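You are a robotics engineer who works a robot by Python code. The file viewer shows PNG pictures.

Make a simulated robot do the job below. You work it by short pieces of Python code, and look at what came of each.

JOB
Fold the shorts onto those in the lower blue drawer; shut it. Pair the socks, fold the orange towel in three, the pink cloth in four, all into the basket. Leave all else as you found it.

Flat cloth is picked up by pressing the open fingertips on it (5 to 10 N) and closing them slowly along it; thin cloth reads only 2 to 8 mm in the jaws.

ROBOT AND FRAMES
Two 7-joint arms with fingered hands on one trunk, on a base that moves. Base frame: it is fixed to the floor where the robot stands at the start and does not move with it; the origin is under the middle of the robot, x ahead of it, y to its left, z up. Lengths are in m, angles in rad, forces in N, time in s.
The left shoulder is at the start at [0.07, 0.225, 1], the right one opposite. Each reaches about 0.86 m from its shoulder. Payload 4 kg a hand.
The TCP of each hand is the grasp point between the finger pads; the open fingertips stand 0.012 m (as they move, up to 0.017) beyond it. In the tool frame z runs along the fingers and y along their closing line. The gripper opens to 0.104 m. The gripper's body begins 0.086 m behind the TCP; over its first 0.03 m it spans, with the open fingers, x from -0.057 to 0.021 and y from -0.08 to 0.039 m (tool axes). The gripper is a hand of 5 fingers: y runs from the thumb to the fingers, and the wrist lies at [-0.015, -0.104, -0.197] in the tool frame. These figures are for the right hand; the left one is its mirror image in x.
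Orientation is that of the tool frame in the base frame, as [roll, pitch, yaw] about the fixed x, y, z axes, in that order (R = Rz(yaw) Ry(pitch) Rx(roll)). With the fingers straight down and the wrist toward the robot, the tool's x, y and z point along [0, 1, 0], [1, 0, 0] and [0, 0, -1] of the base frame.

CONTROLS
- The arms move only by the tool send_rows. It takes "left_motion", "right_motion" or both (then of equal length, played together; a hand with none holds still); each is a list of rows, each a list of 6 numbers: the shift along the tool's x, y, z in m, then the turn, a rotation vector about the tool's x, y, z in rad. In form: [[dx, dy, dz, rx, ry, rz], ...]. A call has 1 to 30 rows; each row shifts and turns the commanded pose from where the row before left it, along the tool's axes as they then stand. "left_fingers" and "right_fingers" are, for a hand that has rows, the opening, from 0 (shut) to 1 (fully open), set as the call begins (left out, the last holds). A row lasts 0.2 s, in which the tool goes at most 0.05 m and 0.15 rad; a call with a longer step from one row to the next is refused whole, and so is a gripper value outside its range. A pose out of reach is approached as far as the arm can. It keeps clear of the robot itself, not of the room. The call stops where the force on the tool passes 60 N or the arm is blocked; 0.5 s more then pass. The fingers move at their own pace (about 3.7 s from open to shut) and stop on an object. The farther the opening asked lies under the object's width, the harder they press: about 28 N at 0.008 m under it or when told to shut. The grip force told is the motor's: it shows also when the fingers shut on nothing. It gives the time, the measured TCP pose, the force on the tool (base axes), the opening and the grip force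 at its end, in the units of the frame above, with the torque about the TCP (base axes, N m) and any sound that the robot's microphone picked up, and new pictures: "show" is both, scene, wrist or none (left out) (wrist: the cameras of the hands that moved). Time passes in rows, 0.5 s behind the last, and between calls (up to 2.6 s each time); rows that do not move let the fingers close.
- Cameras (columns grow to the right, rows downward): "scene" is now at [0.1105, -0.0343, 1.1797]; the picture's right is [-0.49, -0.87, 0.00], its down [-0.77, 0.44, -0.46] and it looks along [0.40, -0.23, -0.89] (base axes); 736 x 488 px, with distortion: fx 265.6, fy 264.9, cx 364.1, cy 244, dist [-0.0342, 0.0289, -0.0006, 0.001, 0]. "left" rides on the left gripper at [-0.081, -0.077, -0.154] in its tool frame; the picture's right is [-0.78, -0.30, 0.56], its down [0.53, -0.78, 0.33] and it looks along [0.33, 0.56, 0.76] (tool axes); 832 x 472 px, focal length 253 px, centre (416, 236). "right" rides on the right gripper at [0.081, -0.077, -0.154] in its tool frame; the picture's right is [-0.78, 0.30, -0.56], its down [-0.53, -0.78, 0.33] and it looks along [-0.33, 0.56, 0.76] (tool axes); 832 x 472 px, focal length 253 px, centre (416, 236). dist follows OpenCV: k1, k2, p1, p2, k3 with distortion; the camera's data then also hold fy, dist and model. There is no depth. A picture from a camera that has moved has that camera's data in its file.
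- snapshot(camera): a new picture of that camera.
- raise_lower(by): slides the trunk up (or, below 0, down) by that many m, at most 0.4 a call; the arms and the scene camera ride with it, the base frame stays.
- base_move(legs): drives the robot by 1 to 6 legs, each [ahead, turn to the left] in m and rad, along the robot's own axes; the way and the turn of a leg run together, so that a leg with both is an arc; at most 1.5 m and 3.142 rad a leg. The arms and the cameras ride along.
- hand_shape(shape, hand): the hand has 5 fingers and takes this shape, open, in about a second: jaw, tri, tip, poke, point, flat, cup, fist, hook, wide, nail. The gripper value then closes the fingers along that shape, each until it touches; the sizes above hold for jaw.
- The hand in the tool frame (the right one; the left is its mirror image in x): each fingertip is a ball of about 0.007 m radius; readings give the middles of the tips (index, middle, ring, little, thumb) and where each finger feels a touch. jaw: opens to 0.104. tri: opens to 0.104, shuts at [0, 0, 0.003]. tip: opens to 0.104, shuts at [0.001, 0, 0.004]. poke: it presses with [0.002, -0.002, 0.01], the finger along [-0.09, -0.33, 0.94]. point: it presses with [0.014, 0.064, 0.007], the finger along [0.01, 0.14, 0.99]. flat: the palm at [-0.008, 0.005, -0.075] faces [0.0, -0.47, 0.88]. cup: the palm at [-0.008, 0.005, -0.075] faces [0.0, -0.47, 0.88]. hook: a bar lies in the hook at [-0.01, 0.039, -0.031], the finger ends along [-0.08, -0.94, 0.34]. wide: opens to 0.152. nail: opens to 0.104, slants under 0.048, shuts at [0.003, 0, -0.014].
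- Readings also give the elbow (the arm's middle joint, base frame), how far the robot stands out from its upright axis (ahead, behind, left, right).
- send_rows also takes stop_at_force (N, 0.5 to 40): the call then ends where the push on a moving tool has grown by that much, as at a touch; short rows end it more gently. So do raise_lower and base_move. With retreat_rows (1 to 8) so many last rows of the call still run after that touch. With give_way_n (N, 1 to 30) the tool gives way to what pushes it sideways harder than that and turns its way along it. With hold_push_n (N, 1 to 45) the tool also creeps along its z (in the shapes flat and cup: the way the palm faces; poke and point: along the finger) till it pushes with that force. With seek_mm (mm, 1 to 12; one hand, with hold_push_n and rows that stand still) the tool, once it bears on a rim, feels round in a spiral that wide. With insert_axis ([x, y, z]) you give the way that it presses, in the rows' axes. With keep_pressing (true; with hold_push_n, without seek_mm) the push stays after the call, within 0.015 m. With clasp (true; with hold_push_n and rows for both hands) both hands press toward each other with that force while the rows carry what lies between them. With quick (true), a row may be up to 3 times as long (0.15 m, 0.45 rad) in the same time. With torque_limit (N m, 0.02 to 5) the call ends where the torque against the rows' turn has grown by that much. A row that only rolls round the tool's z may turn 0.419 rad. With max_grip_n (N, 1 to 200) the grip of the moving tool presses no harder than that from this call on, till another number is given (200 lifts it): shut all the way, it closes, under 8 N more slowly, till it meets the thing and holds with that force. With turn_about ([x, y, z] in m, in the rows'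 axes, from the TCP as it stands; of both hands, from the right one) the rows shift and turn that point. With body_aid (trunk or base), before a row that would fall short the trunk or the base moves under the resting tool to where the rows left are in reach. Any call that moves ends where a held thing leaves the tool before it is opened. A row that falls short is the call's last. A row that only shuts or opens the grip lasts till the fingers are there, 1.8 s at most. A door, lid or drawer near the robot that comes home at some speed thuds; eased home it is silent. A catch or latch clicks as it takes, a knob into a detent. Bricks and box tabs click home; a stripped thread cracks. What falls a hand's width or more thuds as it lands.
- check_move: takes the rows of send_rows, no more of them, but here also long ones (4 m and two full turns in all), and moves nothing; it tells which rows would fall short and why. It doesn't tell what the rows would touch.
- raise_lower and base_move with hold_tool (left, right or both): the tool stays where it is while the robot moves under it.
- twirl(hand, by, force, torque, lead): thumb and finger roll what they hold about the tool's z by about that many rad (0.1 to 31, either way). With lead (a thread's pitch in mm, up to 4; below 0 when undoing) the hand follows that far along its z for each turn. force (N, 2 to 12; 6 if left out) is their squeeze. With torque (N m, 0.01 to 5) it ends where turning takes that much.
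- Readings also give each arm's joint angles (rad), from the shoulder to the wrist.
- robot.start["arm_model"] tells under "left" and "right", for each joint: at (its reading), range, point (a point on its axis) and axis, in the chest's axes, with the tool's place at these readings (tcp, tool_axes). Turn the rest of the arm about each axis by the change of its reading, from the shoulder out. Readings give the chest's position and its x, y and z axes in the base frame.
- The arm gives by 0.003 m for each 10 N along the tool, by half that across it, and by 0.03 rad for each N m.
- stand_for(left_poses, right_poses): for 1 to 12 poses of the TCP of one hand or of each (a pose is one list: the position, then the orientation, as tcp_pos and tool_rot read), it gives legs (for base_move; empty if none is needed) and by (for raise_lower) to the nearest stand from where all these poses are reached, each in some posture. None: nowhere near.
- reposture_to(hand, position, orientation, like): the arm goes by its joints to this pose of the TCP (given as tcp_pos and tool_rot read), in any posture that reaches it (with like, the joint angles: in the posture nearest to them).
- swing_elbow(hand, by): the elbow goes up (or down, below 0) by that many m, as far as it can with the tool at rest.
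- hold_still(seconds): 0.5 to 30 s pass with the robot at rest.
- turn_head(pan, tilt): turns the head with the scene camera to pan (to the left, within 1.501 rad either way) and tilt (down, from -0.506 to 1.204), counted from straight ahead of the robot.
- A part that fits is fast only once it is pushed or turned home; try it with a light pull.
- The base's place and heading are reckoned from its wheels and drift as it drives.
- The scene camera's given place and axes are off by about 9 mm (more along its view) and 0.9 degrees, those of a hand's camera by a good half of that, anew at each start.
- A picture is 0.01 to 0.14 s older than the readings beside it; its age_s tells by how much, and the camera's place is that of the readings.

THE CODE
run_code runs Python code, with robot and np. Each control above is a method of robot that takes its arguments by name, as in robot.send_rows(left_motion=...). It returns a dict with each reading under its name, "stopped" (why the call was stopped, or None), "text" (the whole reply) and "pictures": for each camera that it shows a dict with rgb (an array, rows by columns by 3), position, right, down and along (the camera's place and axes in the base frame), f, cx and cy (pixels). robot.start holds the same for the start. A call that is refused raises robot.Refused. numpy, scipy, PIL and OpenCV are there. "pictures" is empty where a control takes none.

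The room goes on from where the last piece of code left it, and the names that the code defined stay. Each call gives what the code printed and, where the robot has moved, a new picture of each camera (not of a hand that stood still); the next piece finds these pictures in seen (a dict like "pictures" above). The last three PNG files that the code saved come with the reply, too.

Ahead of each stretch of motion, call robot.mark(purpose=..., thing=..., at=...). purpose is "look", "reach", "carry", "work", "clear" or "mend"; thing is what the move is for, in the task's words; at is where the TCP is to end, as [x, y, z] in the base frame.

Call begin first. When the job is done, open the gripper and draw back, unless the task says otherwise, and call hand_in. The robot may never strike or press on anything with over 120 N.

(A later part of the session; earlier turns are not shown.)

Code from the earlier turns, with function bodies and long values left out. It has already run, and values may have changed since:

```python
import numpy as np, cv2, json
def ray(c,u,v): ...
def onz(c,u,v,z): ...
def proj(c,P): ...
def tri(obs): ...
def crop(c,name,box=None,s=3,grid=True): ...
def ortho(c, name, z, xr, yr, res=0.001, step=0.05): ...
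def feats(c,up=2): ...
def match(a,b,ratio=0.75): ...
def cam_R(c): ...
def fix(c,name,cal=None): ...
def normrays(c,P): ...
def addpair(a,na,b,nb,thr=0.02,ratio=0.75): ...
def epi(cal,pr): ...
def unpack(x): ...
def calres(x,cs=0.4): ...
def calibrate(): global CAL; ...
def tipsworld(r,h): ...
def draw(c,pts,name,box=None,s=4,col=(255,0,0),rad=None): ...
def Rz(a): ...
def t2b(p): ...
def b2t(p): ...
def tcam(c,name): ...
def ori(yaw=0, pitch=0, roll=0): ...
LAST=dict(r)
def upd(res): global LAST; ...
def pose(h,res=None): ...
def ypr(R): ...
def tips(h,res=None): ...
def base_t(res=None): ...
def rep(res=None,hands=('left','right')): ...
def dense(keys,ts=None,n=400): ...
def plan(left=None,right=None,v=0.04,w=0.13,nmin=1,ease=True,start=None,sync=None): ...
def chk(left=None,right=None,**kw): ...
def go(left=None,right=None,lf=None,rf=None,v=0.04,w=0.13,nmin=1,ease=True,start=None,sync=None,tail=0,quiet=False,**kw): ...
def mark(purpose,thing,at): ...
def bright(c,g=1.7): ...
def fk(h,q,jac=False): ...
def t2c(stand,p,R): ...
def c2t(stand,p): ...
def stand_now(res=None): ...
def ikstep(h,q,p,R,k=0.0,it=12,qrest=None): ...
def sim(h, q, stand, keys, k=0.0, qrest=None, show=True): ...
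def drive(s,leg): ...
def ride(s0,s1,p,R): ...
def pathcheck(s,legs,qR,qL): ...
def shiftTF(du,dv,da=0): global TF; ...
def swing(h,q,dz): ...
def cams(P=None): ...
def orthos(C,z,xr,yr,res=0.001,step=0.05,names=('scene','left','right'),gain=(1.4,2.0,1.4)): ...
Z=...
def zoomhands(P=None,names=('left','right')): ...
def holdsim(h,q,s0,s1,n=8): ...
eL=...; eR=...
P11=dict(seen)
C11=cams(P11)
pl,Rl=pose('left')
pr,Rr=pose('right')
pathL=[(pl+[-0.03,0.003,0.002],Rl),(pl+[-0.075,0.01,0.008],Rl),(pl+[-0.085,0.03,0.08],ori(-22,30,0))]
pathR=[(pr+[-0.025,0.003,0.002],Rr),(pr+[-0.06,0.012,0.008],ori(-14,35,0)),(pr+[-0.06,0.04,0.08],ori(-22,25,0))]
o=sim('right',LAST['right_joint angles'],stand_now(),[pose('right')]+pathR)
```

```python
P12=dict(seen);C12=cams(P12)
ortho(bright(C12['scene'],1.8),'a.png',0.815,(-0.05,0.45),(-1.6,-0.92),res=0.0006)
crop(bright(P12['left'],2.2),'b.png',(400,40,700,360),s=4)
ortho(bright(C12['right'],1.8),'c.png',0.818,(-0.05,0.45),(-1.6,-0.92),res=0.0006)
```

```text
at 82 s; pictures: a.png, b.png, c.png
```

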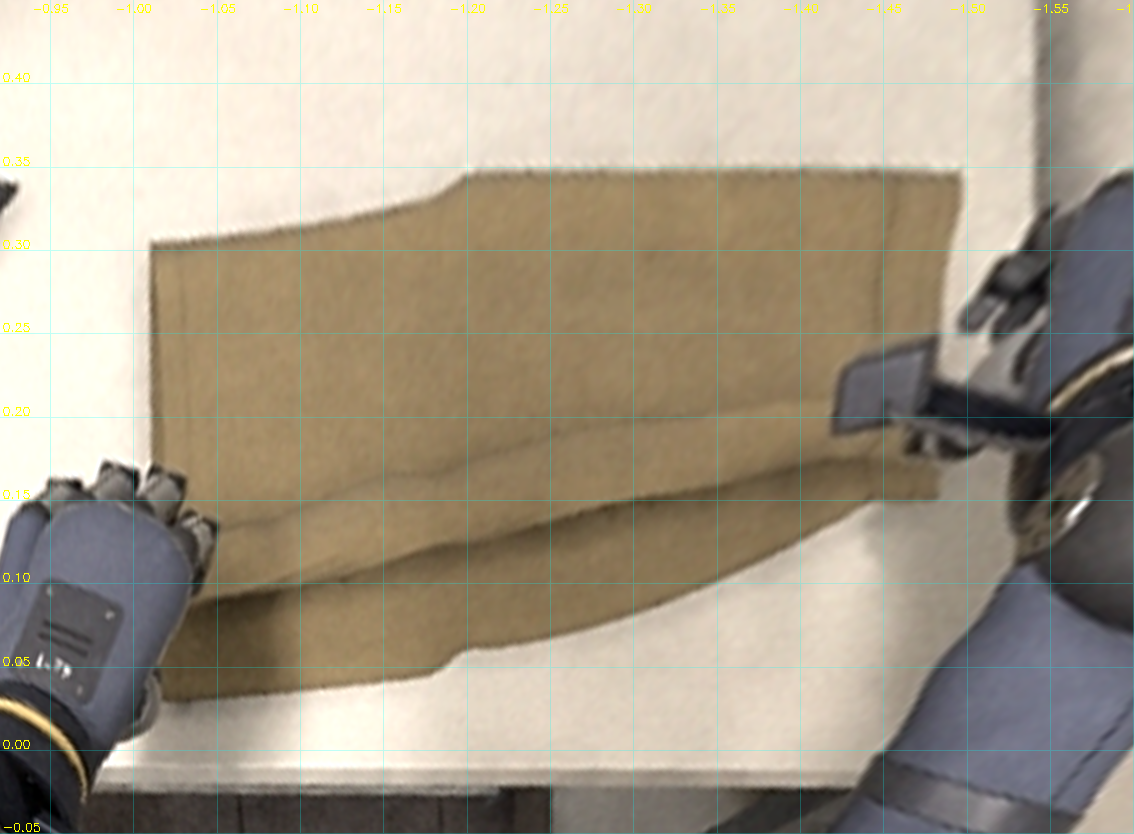

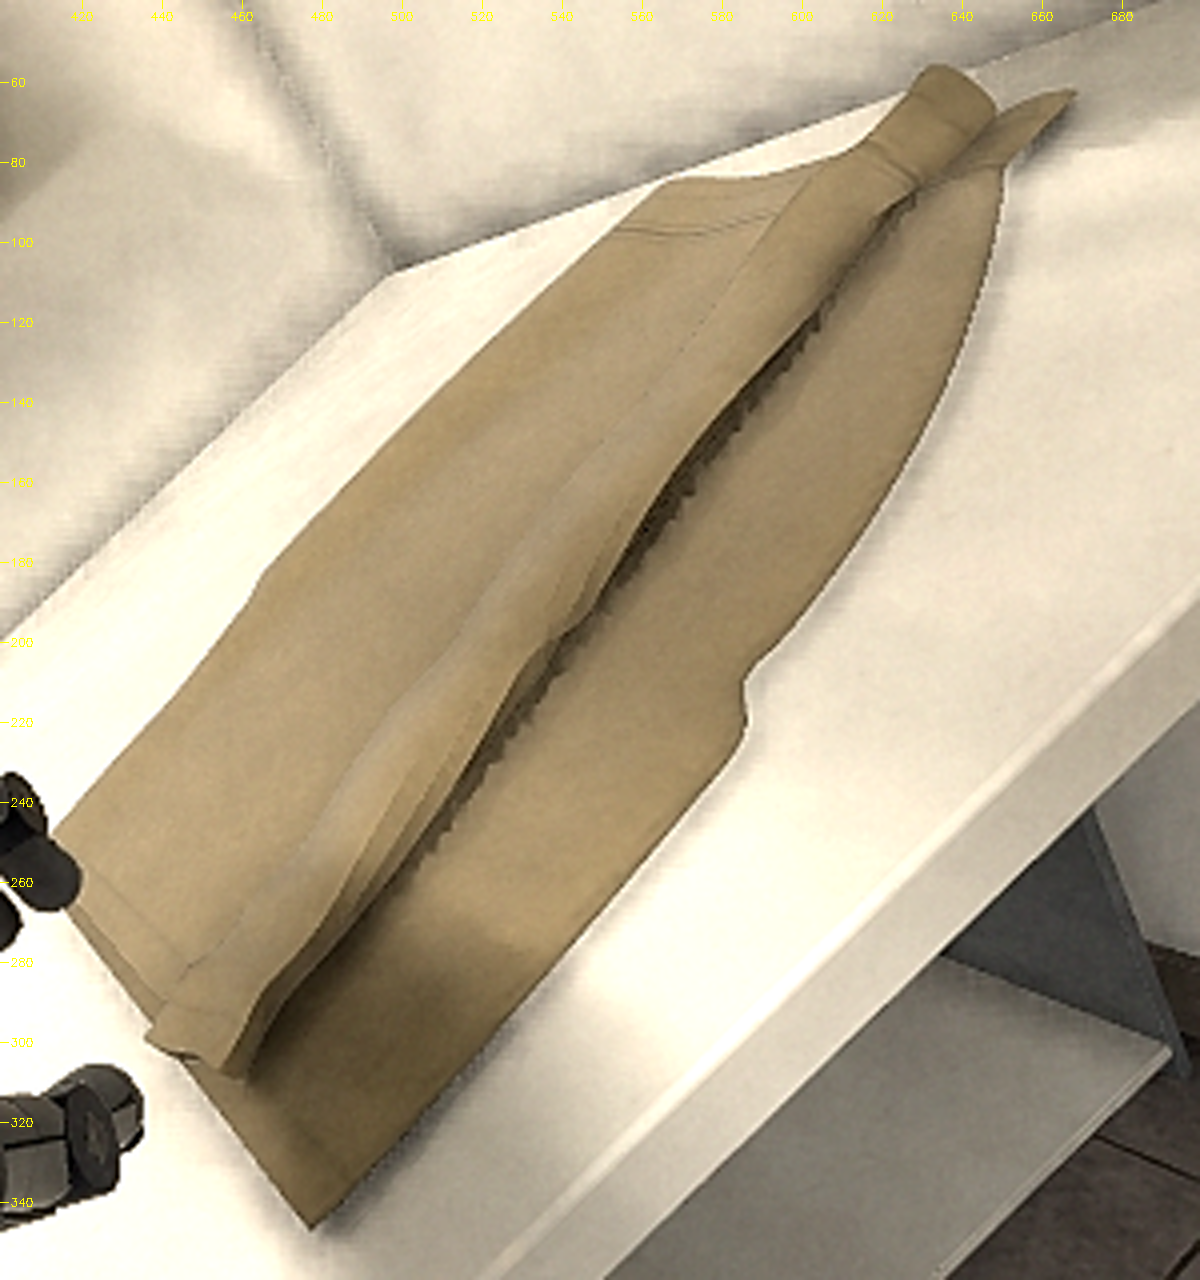

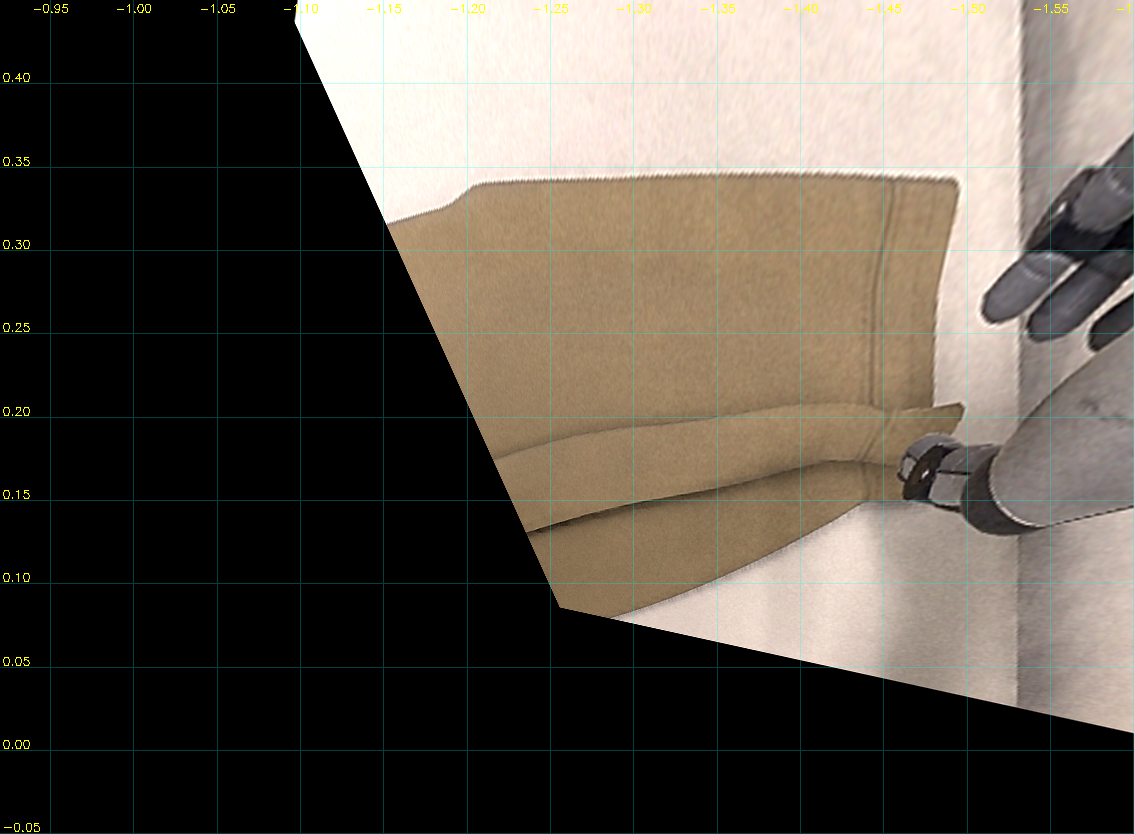

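```python
def tipoff(h,R,opening):
    y=0.007+0.052*opening
    return R@np.array([0.003 if h=='left' else -0.003,y,0.004])
RL=ori(-15,-14,0);RR=ori(-5,-14,0)
zt=0.818
fL0=np.array([0.185,-1.10,zt]);fL1=np.array([0.045,-1.095,zt]);fR0=np.array([0.228,-1.34,zt]);fR1=np.array([0.095,-1.345,zt])
oL=tipoff('left',RL,0.6);oR=tipoff('right',RR,0.6)
pathL=[(fL0-oL+[-0.015,0.005,0.04],ori(-16,-8,0)),(fL0-oL,RL)]
pathR=[(fR0-oR+[-0.005,-0.005,0.04],ori(-8,-8,0)),(fR0-oR,RR)]
sL=[(fL1-oL,RL)];sR=[(fR1-oR,RR)]
o=sim('right',LAST['right_joint angles'],stand_now(),[pose('right')]+pathR+sR);o2=sim('left',LAST['left_joint angles'],stand_now(),[pose('left')]+pathL+sL)
mark('mend','shorts, turned-back edge',fL1-oL)
if min(x[3][1] for x in o)>-1.335 and chk(left=pathL+sL,right=pathR+sR):
    go(left=pathL,right=pathR,lf=0.6,rf=0.6)
    print(np.round(tips('left'),4),np.round(tips('right'),4))
    go(left=sL,right=sR,v=0.02,show='wrist')
```

```text
right end q [0.42, 0.27, -0.12, 1.77, 0.38, -1.75, -0.05] elbow [-0.26 -1.3   0.89] max err 0.0 0.0 elbow v [-1.3  -1.28] zmin 0.88
left end q [0.55, 0.13, -1.01, 1.99, 0.2, -1.98, 1.15] elbow [-0.04 -0.79  0.9 ] max err 0.0 0.0 elbow v [-0.79 -0.67] zmin 0.9
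12 rows; every row is in reach
t 84.2 stopped None base [-0.362 -0.937 -0.344] chest z 1.1779 out [0.74, 0.27, 0.35, 0.36]
  left [ 0.1493 -1.0936  0.8309] ypr [-15.1 -14.    0. ] F [-1.9 -1.3  1.6] w 0.0612 g 0.0 elb [ 0.02 -0.78  0.96] q [0.81, 0.22, -0.95, 1.61, 0.44, -1.7, 1.01]
  right [ 0.1924 -1.334   0.8309] ypr [ -5.  -14.3   0.2] F [ 1.4 -2.   0.7] w 0.0615 g 0.1 elb [-0.16 -1.31  0.97] q [0.83, 0.22, -0.4, 1.15, 0.46, -1.48, 0.02]
    left joints allow a turn about the tool's z of : [2.443, -1.745]
    right joints allow a turn about the tool's z of : [1.571, -0.873]
    stops so far : 1
[[ 0.1829 -1.1085  0.8184]
 [ 0.1871 -1.0928  0.8182]
 [ 0.1925 -1.0771  0.8217]
 [ 0.2013 -1.0647  0.833 ]
 [ 0.111  -1.0832  0.8373]] [[ 0.2285 -1.3309  0.8182]
 [ 0.2274 -1.3476  0.8172]
 [ 0.2279 -1.3654  0.8208]
 [ 0.23   -1.3802  0.8321]
 [ 0.1539 -1.3304  0.8375]]
t 86.5 stopped None base [-0.362 -0.937 -0.344] chest z 1.1771 out [0.62, 0.27, 0.35, 0.43]
  left [ 0.0103 -1.0882  0.8314] ypr [-15.1 -13.8  -0.1] F [ 0.5 -1.2  2.2] w 0.0615 g 0.0 elb [ 0.01 -0.77  0.94] q [0.74, 0.22, -1.18, 1.98, 0.41, -1.91, 1.36]
  right [ 0.0598 -1.3389  0.8313] ypr [ -5.1 -14.    0.1] F [-0.4  0.1  0. ] w 0.0617 g 0.0 elb [-0.28 -1.35  0.92] q [0.47, 0.44, -0.28, 1.76, 0.54, -1.66, 0.11]
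    left joints allow a turn about the tool's z of : [4.363, -1.396]
    right joints allow a turn about the tool's z of : [1.047, -2.269]
    stops so far : 1
at 87 s; pictures: scene, right, left
```

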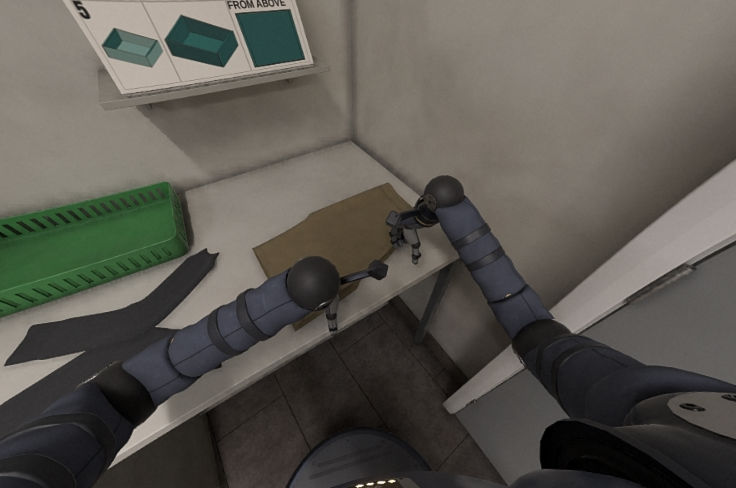

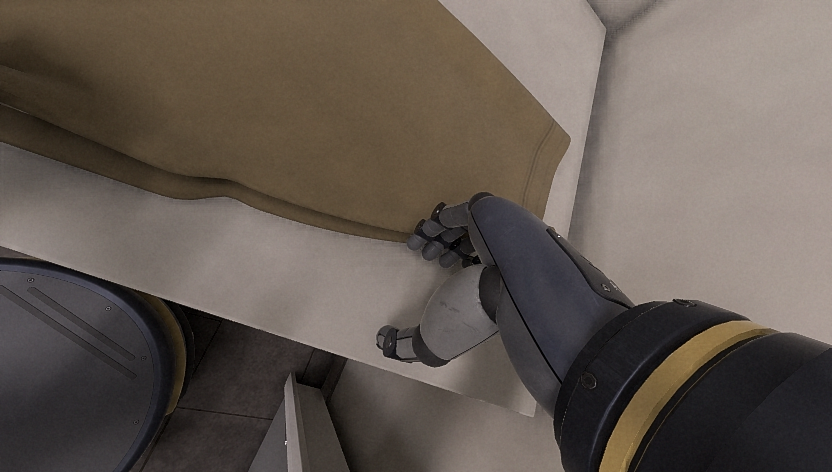

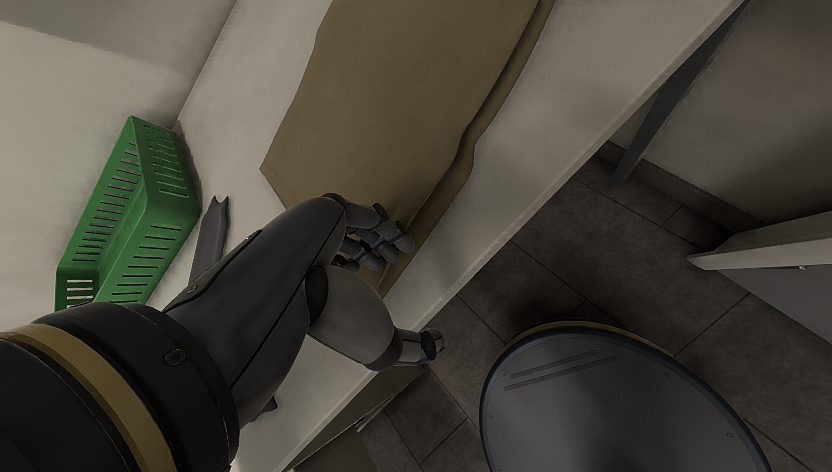

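```python
sn=stand_now();sD=drive(sn,[0,-0.45])
gL=(np.array([0.312,-1.22,0.815]),ori(-90,0,-8));gR=(np.array([0.105,-1.22,0.815]),ori(-90,0,8))
preL=(gL[0]+[0,0.02,0.10],ori(-86,5,-8));preR=(gR[0]+[-0.01,0.02,0.10],ori(-82,5,8))
aL=ride(sD,sn,*preL);aR=ride(sD,sn,*preR);print(aL[0],ypr(aL[1]),aR[0],ypr(aR[1]))
pl,Rl=pose('left');pr,Rr=pose('right')
pathL=[(pl+[0.02,0.015,0.05],ori(-22,-8,0)),([0.2,-0.95,0.93],ori(-45,3,-4)),aL]
pathR=[(pr+[0.01,0.02,0.05],ori(-10,-10,0)),([0.12,-1.18,0.92],ori(-30,0,4)),aR]
qR1=sim('right',LAST['right_joint angles'],sn,[pose('right')]+pathR)[-1][0];qL1=sim('left',LAST['left_joint angles'],sn,[pose('left')]+pathL)[-1][0]
qR2=sim('right',qR1,sD,[preR,gR])[-1][0];qL2=sim('left',qL1,sD,[preL,gL])[-1][0]
up=np.array([0,0,0.3])
qR3=sim('right',qR2,sD,[gR,(gR[0]+up,gR[1])])[-1][0];qL3=sim('left',qL2,sD,[gL,(gL[0]+up,gL[1])])[-1][0]
chk(left=pathL,right=pathR)
```

```text
[ 0.35913976 -0.88074919  0.915     ] [-60.2   5.   -8. ] [ 0.16374274 -0.97513672  0.915     ] [-56.2   5.    8. ]
right end q [0.74, -0.4, -0.98, 1.38, -0.36, -2.01, 1.5] elbow [-0.13 -1.11  0.97] max err 0.0 0.0 elbow v [-1.35 -1.11] zmin 0.91
left end q [1.02, 0.76, -0.77, 1.13, 1.54, -1.17, -0.56] elbow [ 0.06 -0.62  1.06] max err 0.0 0.0 elbow v [-0.77 -0.57] zmin 0.94
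right end q [0.67, -0.4, -0.93, 1.13, -0.35, -1.8, 1.69] elbow [-0.24 -1.18  0.95] max err 0.0 0.0 elbow v [-1.19 -1.18] zmin 0.95
left end q [1.01, 0.57, -0.83, 0.79, 1.52, -1.13, -0.81] elbow [ 0.14 -0.89  1.04] max err 0.0 0.0 elbow v [-0.89 -0.83] zmin 1.04
right end q [1.81, -0.25, -1.43, 1.19, 1.13, -2.0, 2.1] elbow [-0.19 -1.29  1.26] max err 0.018 0.04 elbow v [-1.3  -1.18] zmin 0.95
left end q [1.51, 0.61, -0.83, 0.88, 1.51, -1.58, -0.49] elbow [ 0.17 -0.91  1.17] max err 0.0 0.0 elbow v [-0.91 -0.88] zmin 1.04
14 rows; every row is in reach
at 87 s; pictures: scene
```

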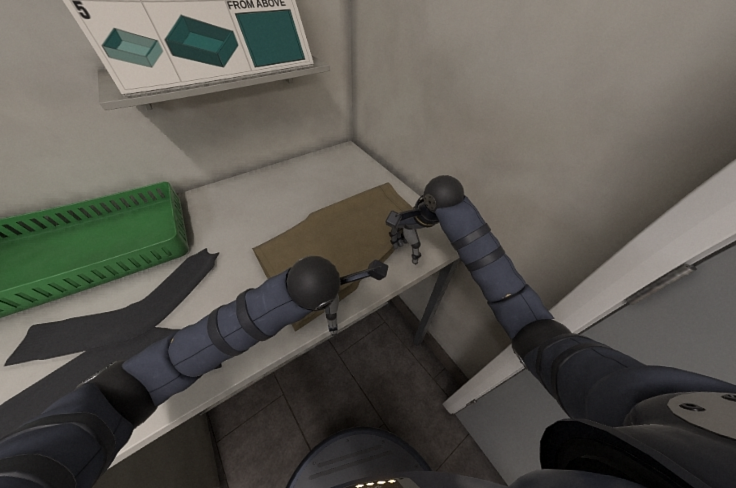

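```python
mark('reach','shorts, cross-fold line',gL[0])
go(left=pathL,right=pathR,show='both')
P13=dict(LAST['pictures']);C13=cams(P13)
ortho(bright(C13['scene'],1.8),'a.png',0.810,(-0.05,0.45),(-1.6,-0.92),res=0.0006)
```

```text
t 89.8 stopped None base [-0.362 -0.937 -0.344] chest z 1.1778 out [0.74, 0.27, 0.51, 0.31]
  left [ 0.3589 -0.8806  0.914 ] ypr [-59.9   4.8  -8.3] F [-0.1 -2.2 -1. ] w 0.0615 g 0.0 elb [ 0.06 -0.62  1.06] q [1.01, 0.74, -0.74, 1.11, 1.51, -1.18, -0.56]
  right [ 0.1626 -0.9745  0.9142] ypr [-56.1   5.2   8. ] F [-1.7 -1.4 -0.8] w 0.0617 g 0.1 elb [-0.07 -1.17  1.05] q [1.13, -0.24, -1.38, 1.38, 0.34, -2.0, 1.96]
    left joints allow a turn about the tool's z of : [0.698, -2.618]
    right joints allow a turn about the tool's z of : [0.349, -3.665]
    stops so far : 1
at 90 s; pictures: scene, right, left, a.png
```

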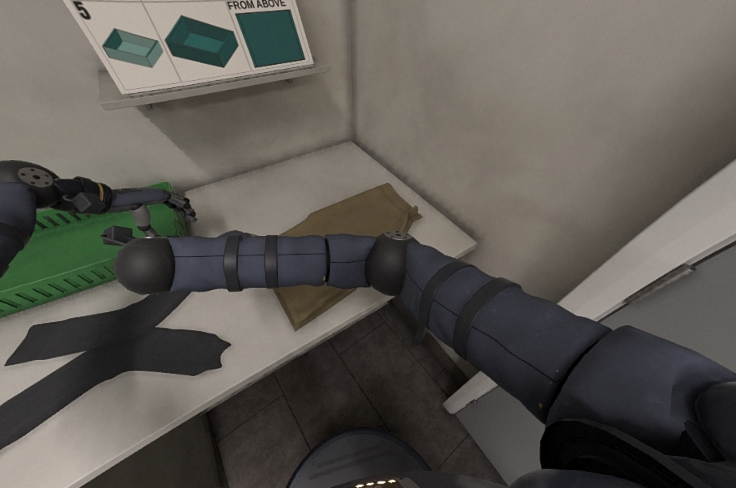

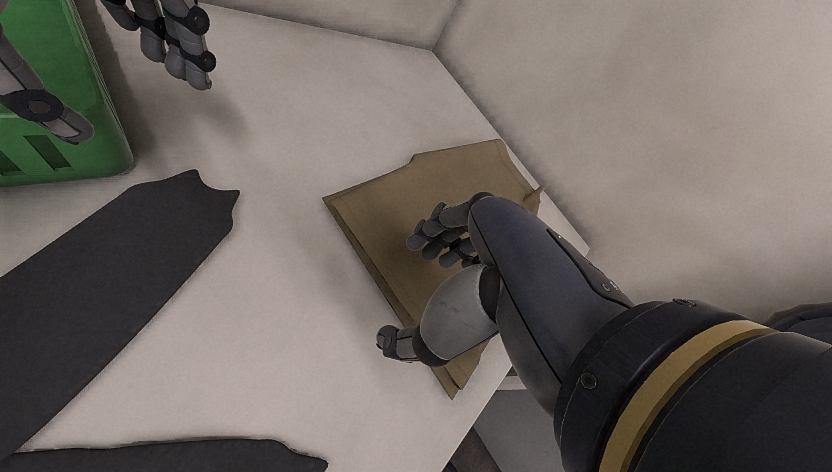

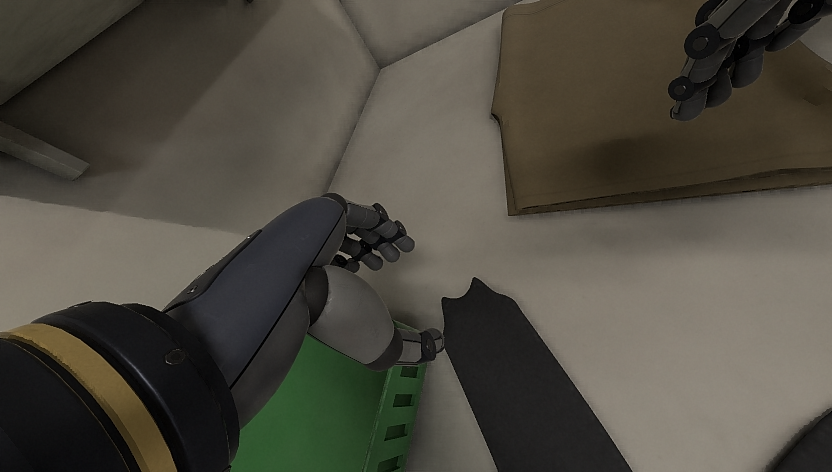

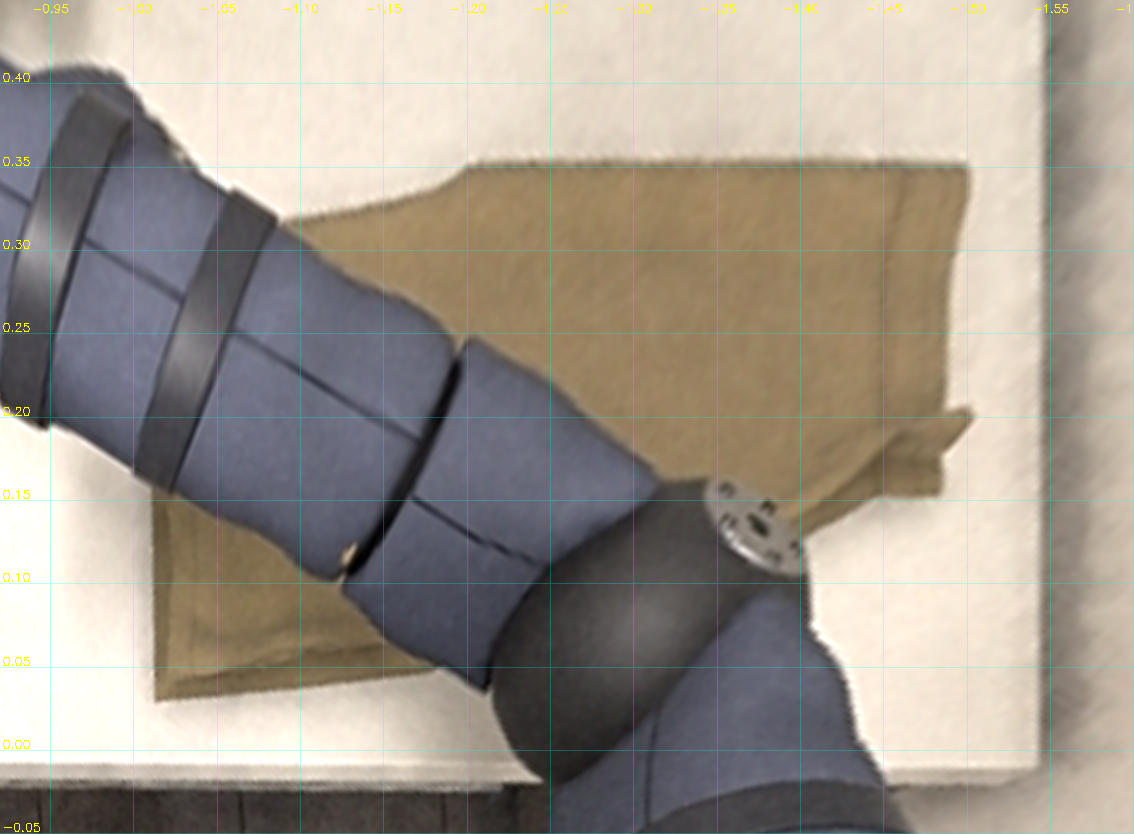

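```python
upd(robot.base_move(legs=[[0,-0.45]]));rep()
crop(bright(P13['right'],1.6),'z.png',(300,120,600,410),s=4)
```

```text
t 91.7 stopped None base [-0.364 -0.931 -0.804] chest z 1.1779 out [0.74, 0.27, 0.52, 0.31]
  left [ 0.3072 -1.2065  0.9136] ypr [-86.5   4.9  -8.3] F [-0.5 -1.6  1.7] w 0.0615 g 0.0 elb [ 0.15 -0.84  1.06] q [1.01, 0.74, -0.74, 1.11, 1.52, -1.18, -0.56]
  right [ 0.0903 -1.204   0.9141] ypr [-82.4   5.3   7.9] F [-0.9 -0.3  0.3] w 0.0617 g 0.1 elb [-0.21 -1.28  1.05] q [1.13, -0.24, -1.38, 1.38, 0.34, -2.0, 1.96]
    stops so far : 1
at 92 s; pictures: scene, right, left, z.png
```

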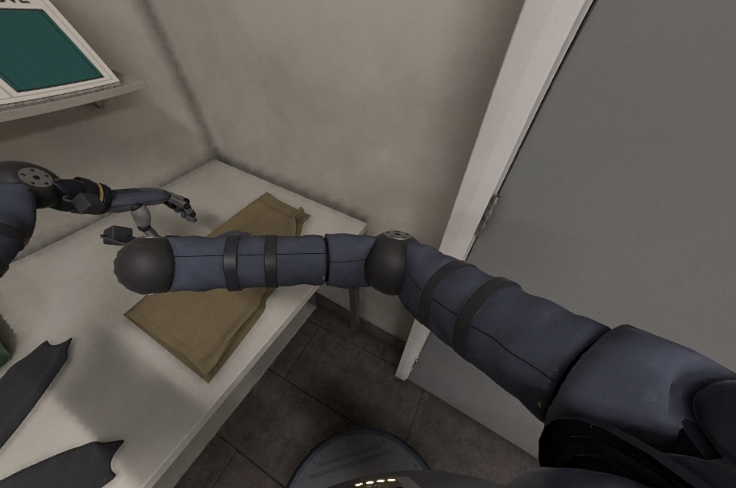

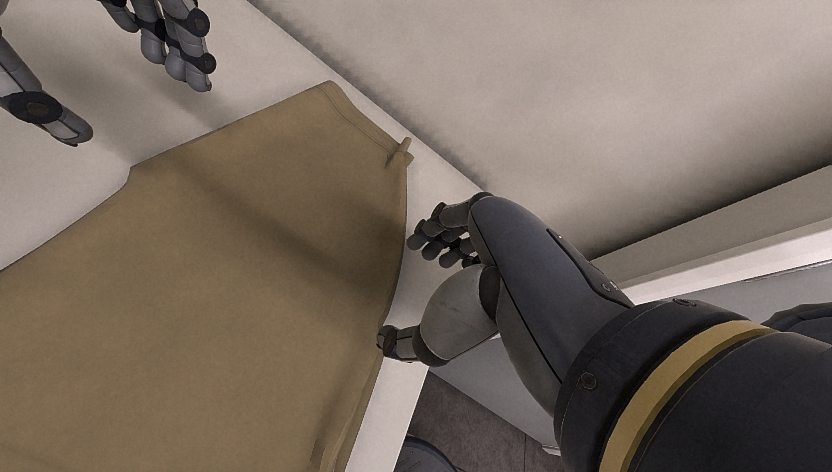

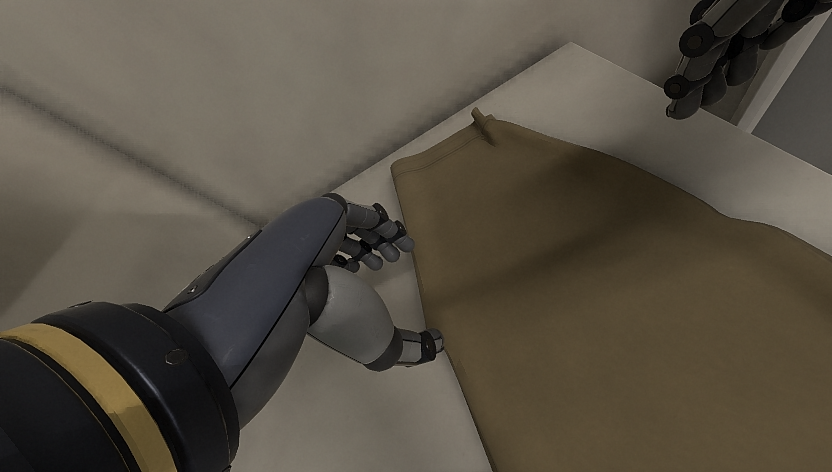

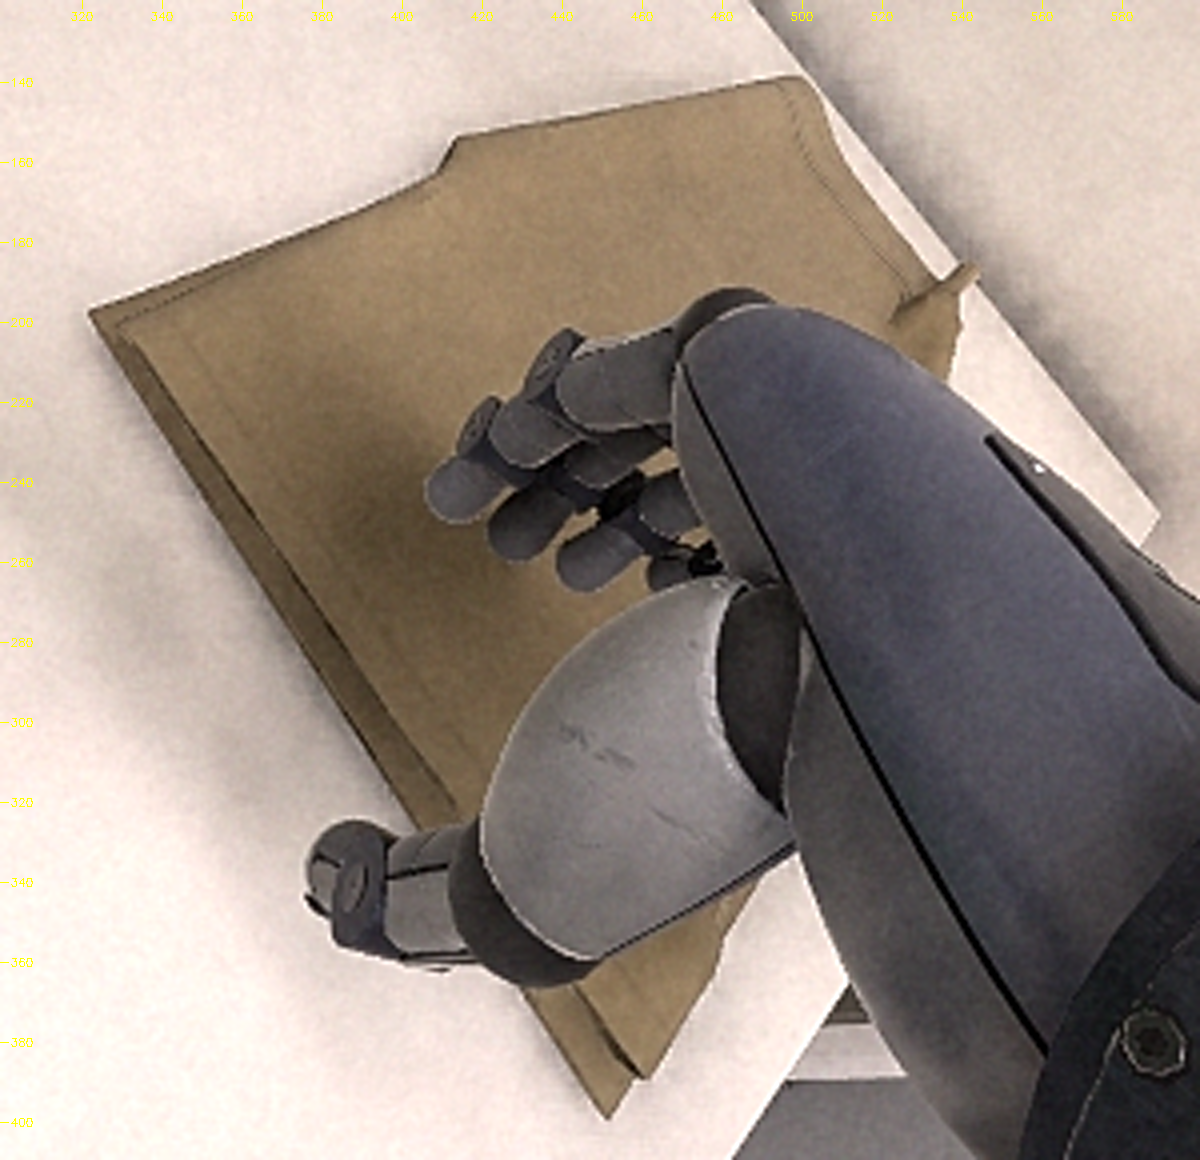

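```python
P14=dict(seen);C14=cams(P14)
orthos(C14,0.810,(-0.05,0.45),(-1.6,-0.92),res=0.0006,gain=(1.7,2.2,1.4))
```

```text
at 92 s; pictures: a.png, b.png, c.png
```

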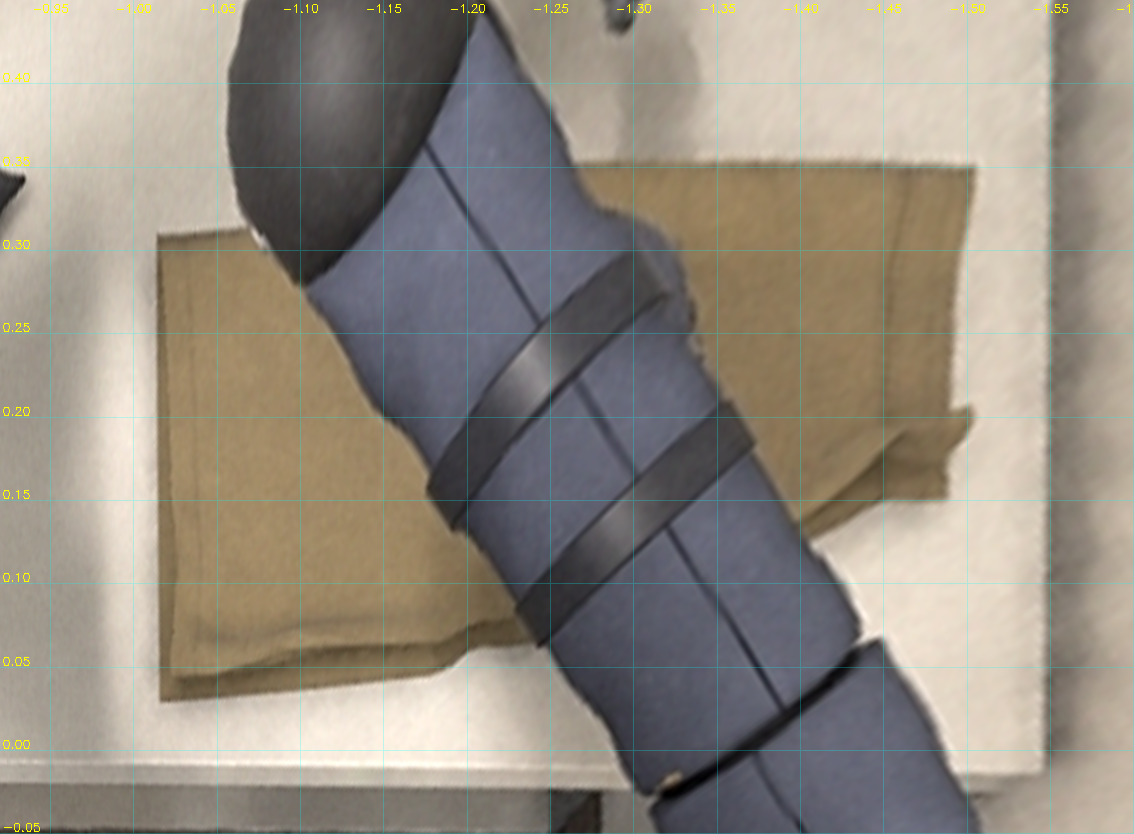

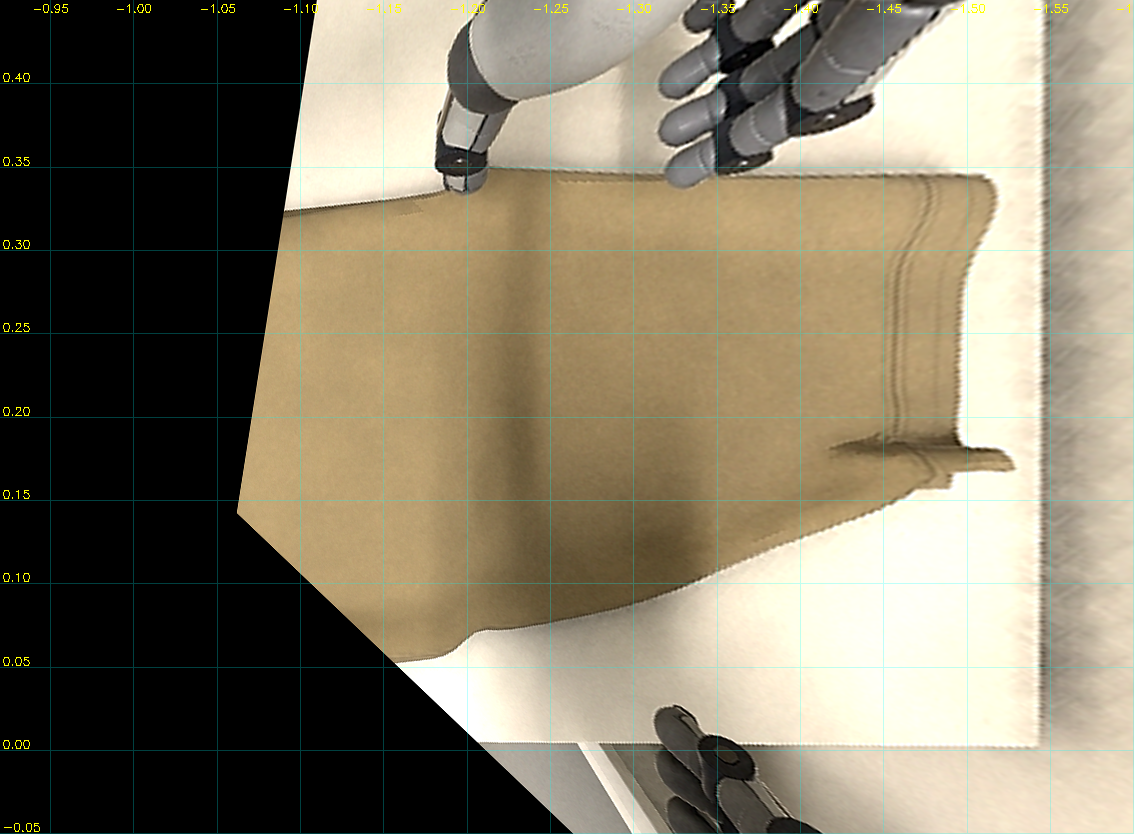

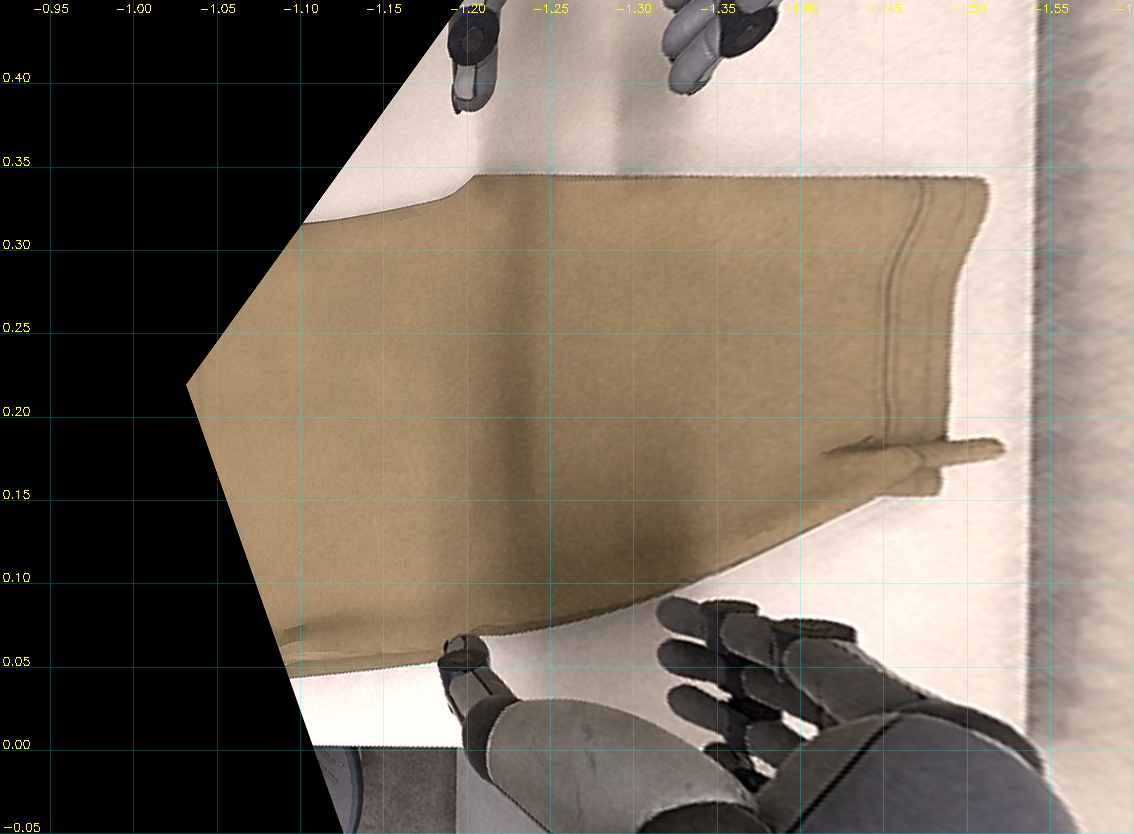

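```python
gL=(np.array([0.311,-1.228,0.826]),ori(-90,2,-8));gR=(np.array([0.110,-1.228,0.826]),ori(-90,2,8))
def pinch(hands,force=8,n1=6,n2=10,show='wrist',shut=0):
    m={h+'_motion':Z*n1 for h in hands}
    upd(robot.send_rows(**m,hold_push_n=force));rep(hands=hands)
    for h in hands: print(h,np.round(tips(h),4).tolist())
    m={h+'_motion':Z*n2 for h in hands};m.update({h+'_fingers':shut for h in hands})
    upd(robot.send_rows(**m,hold_push_n=force,show=show));rep(hands=hands)
    zoomhands(names=hands)
if chk(left=[gL],right=[gR]):
    go(left=[gL],right=[gR],v=0.03)
    mark('work','shorts, pinch the cross fold',gL[0])
    pinch(['left','right'],9,n1=7,n2=12)
```

```text
4 rows; every row is in reach
t 93.6 stopped None base [-0.364 -0.931 -0.804] chest z 1.1784 out [0.76, 0.27, 0.47, 0.31]
  left [ 0.31   -1.2288  0.8268] ypr [-89.8   2.   -8.1] F [-1.4 -1.2  1.5] w 0.0615 g 0.1 elb [ 0.14 -0.89  1.04] q [1.01, 0.56, -0.78, 0.8, 1.5, -1.13, -0.81]
  right [ 0.109  -1.2281  0.8259] ypr [-90.3   1.9   8. ] F [-2.3  0.2  0.5] w 0.0617 g 0.0 elb [-0.2  -1.27  1.05] q [1.13, -0.28, -1.55, 1.08, 0.48, -1.76, 2.14]
    left joints allow a turn about the tool's z of : [0.175, -2.269]
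    right joints allow a turn about the tool's z of : [0.0, -1.92]
    stops so far : 1
t 95.5 stopped None base [-0.364 -0.931 -0.804] chest z 1.1786 out [0.76, 0.27, 0.46, 0.31]
  left [ 0.3085 -1.2299  0.8159] ypr [-89.8   2.1  -7.9] F [-0.1 -0.   8.4] w 0.0622 g 0.0 elb [ 0.13 -0.9   1.03] q [1.0, 0.55, -0.77, 0.77, 1.5, -1.11, -0.83]
  right [ 0.1113 -1.2287  0.8158] ypr [-90.3   1.9   8.1] F [-3.   0.2  5.6] w 0.0617 g 0.1 elb [-0.2  -1.26  1.04] q [1.11, -0.29, -1.55, 1.04, 0.47, -1.73, 2.14]
    left_mean force : [-0.47, -1.65, 3.21]
    right_mean force : [-2.33, 0.54, 2.12]
    left joints allow a turn about the tool's z of : [0.175, -2.269]
    right joints allow a turn about the tool's z of : [0.0, -1.92]
    stops so far : 1
left [[0.3025, -1.2683, 0.8148], [0.3193, -1.2677, 0.8121], [0.3356, -1.2691, 0.8131], [0.3513, -1.2705, 0.824], [0.308, -1.1901, 0.8111]]
right [[0.1179, -1.2664, 0.8145], [0.1013, -1.2671, 0.8113], [0.0833, -1.268, 0.8129], [0.0672, -1.268, 0.8225], [0.1107, -1.1901, 0.8114]]
t 100.9 stopped None base [-0.364 -0.931 -0.804] chest z 1.1785 out [0.74, 0.27, 0.46, 0.31]
  left [ 0.3078 -1.2304  0.8176] ypr [-89.9   2.2  -7.9] F [-2.   0.8  9.6] w 0.0 g 27.8 elb [ 0.13 -0.9   1.03] q [1.0, 0.55, -0.77, 0.77, 1.5, -1.12, -0.83]
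  right [ 0.1117 -1.2286  0.816 ] ypr [-90.1   2.1   8.3] F [-1.6 -1.2  8.4] w 0.001 g 28.0 elb [-0.2  -1.26  1.04] q [1.11, -0.3, -1.55, 1.03, 0.47, -1.73, 2.14]
    left_mean force : [-1.3, -0.1, 9.3]
    right_mean force : [-1.2, -0.28, 8.78]
    left joints allow a turn about the tool's z of : [0.175, -2.443]
    right joints allow a turn about the tool's z of : [0.0, -1.92]
    stops so far : 1
at 101 s; pictures: scene, right, left, z.png
```

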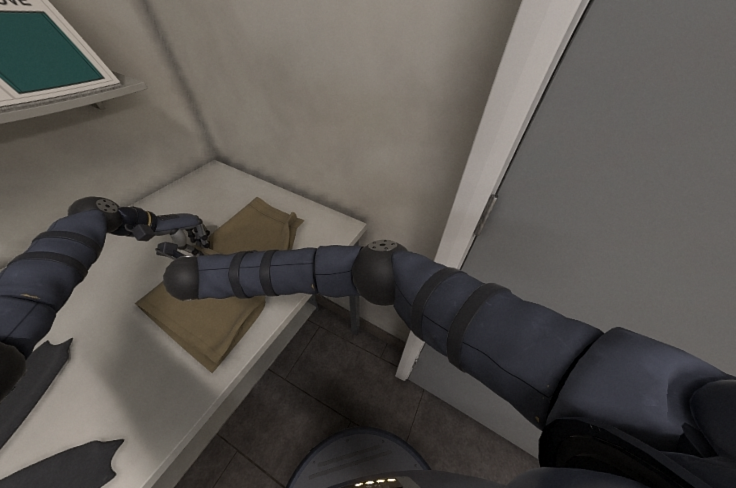

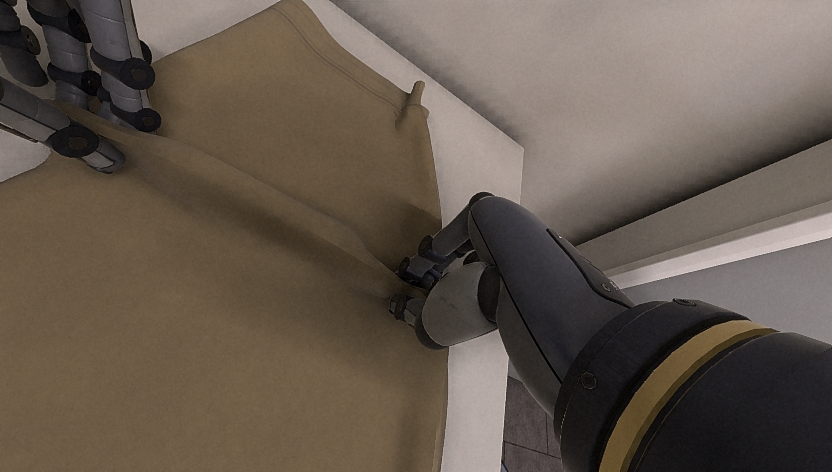

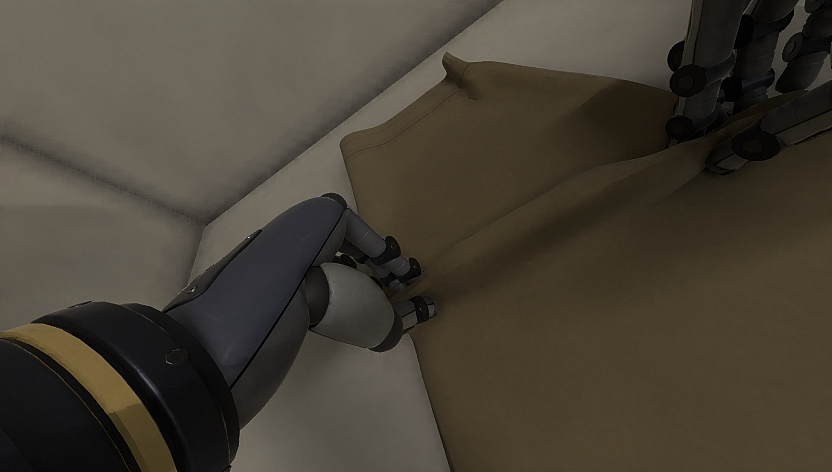

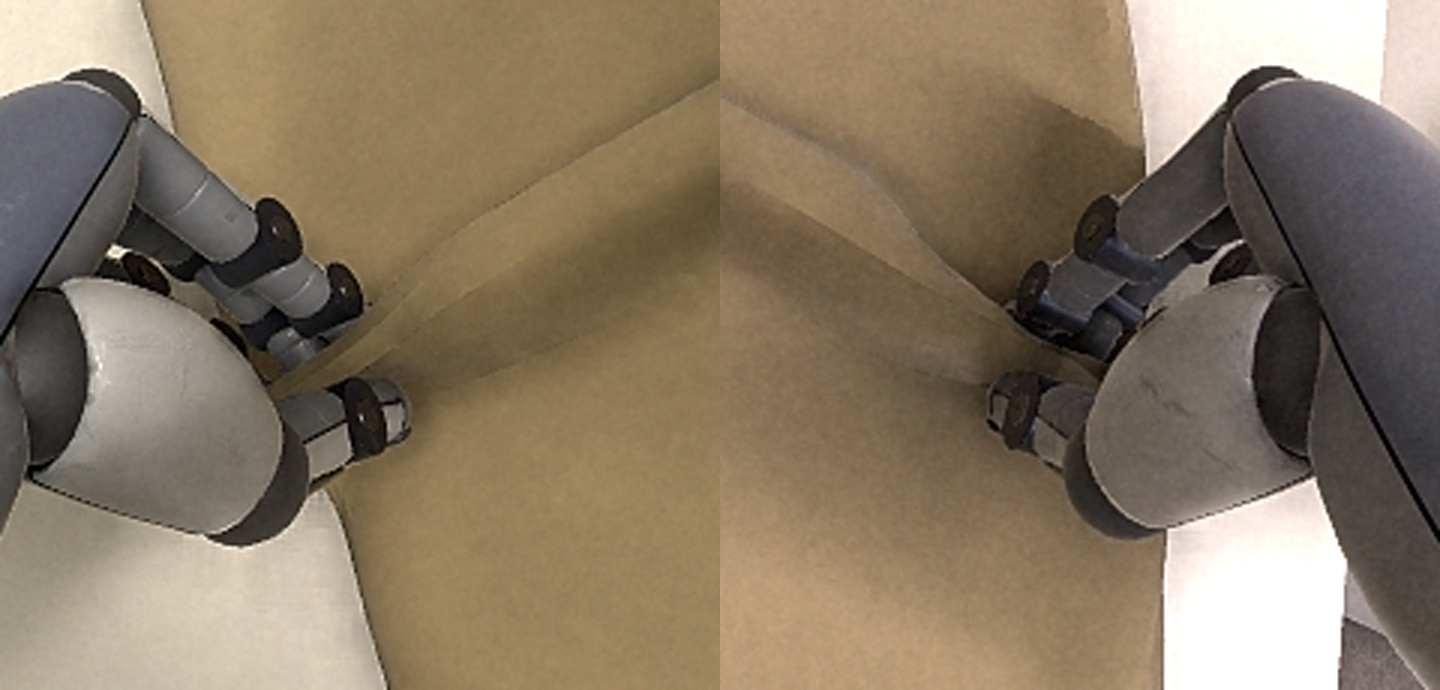

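```python
mark('work','shorts, fold across by lifting',[0.31,-1.23,1.07])
upd(robot.raise_lower(by=0.255));rep()
```

```text
t 104.6 stopped None base [-0.364 -0.931 -0.804] chest z 1.4329 out [0.75, 0.27, 0.46, 0.31]
  left [ 0.3084 -1.2302  1.0645] ypr [-89.9   2.   -8.1] F [-0.8 -1.3 -1.7] w 0.0 g 27.9 elb [ 0.13 -0.9   1.29] q [0.99, 0.54, -0.77, 0.77, 1.5, -1.11, -0.84]
  right [ 0.1129 -1.2291  1.0636] ypr [-90.2   1.9   8. ] F [-2.3  0.6 -2.5] w 0.0 g 28.1 elb [-0.2  -1.26  1.29] q [1.1, -0.3, -1.56, 1.02, 0.46, -1.72, 2.14]
    stops so far : 1
at 105 s; pictures: scene, right, left
```

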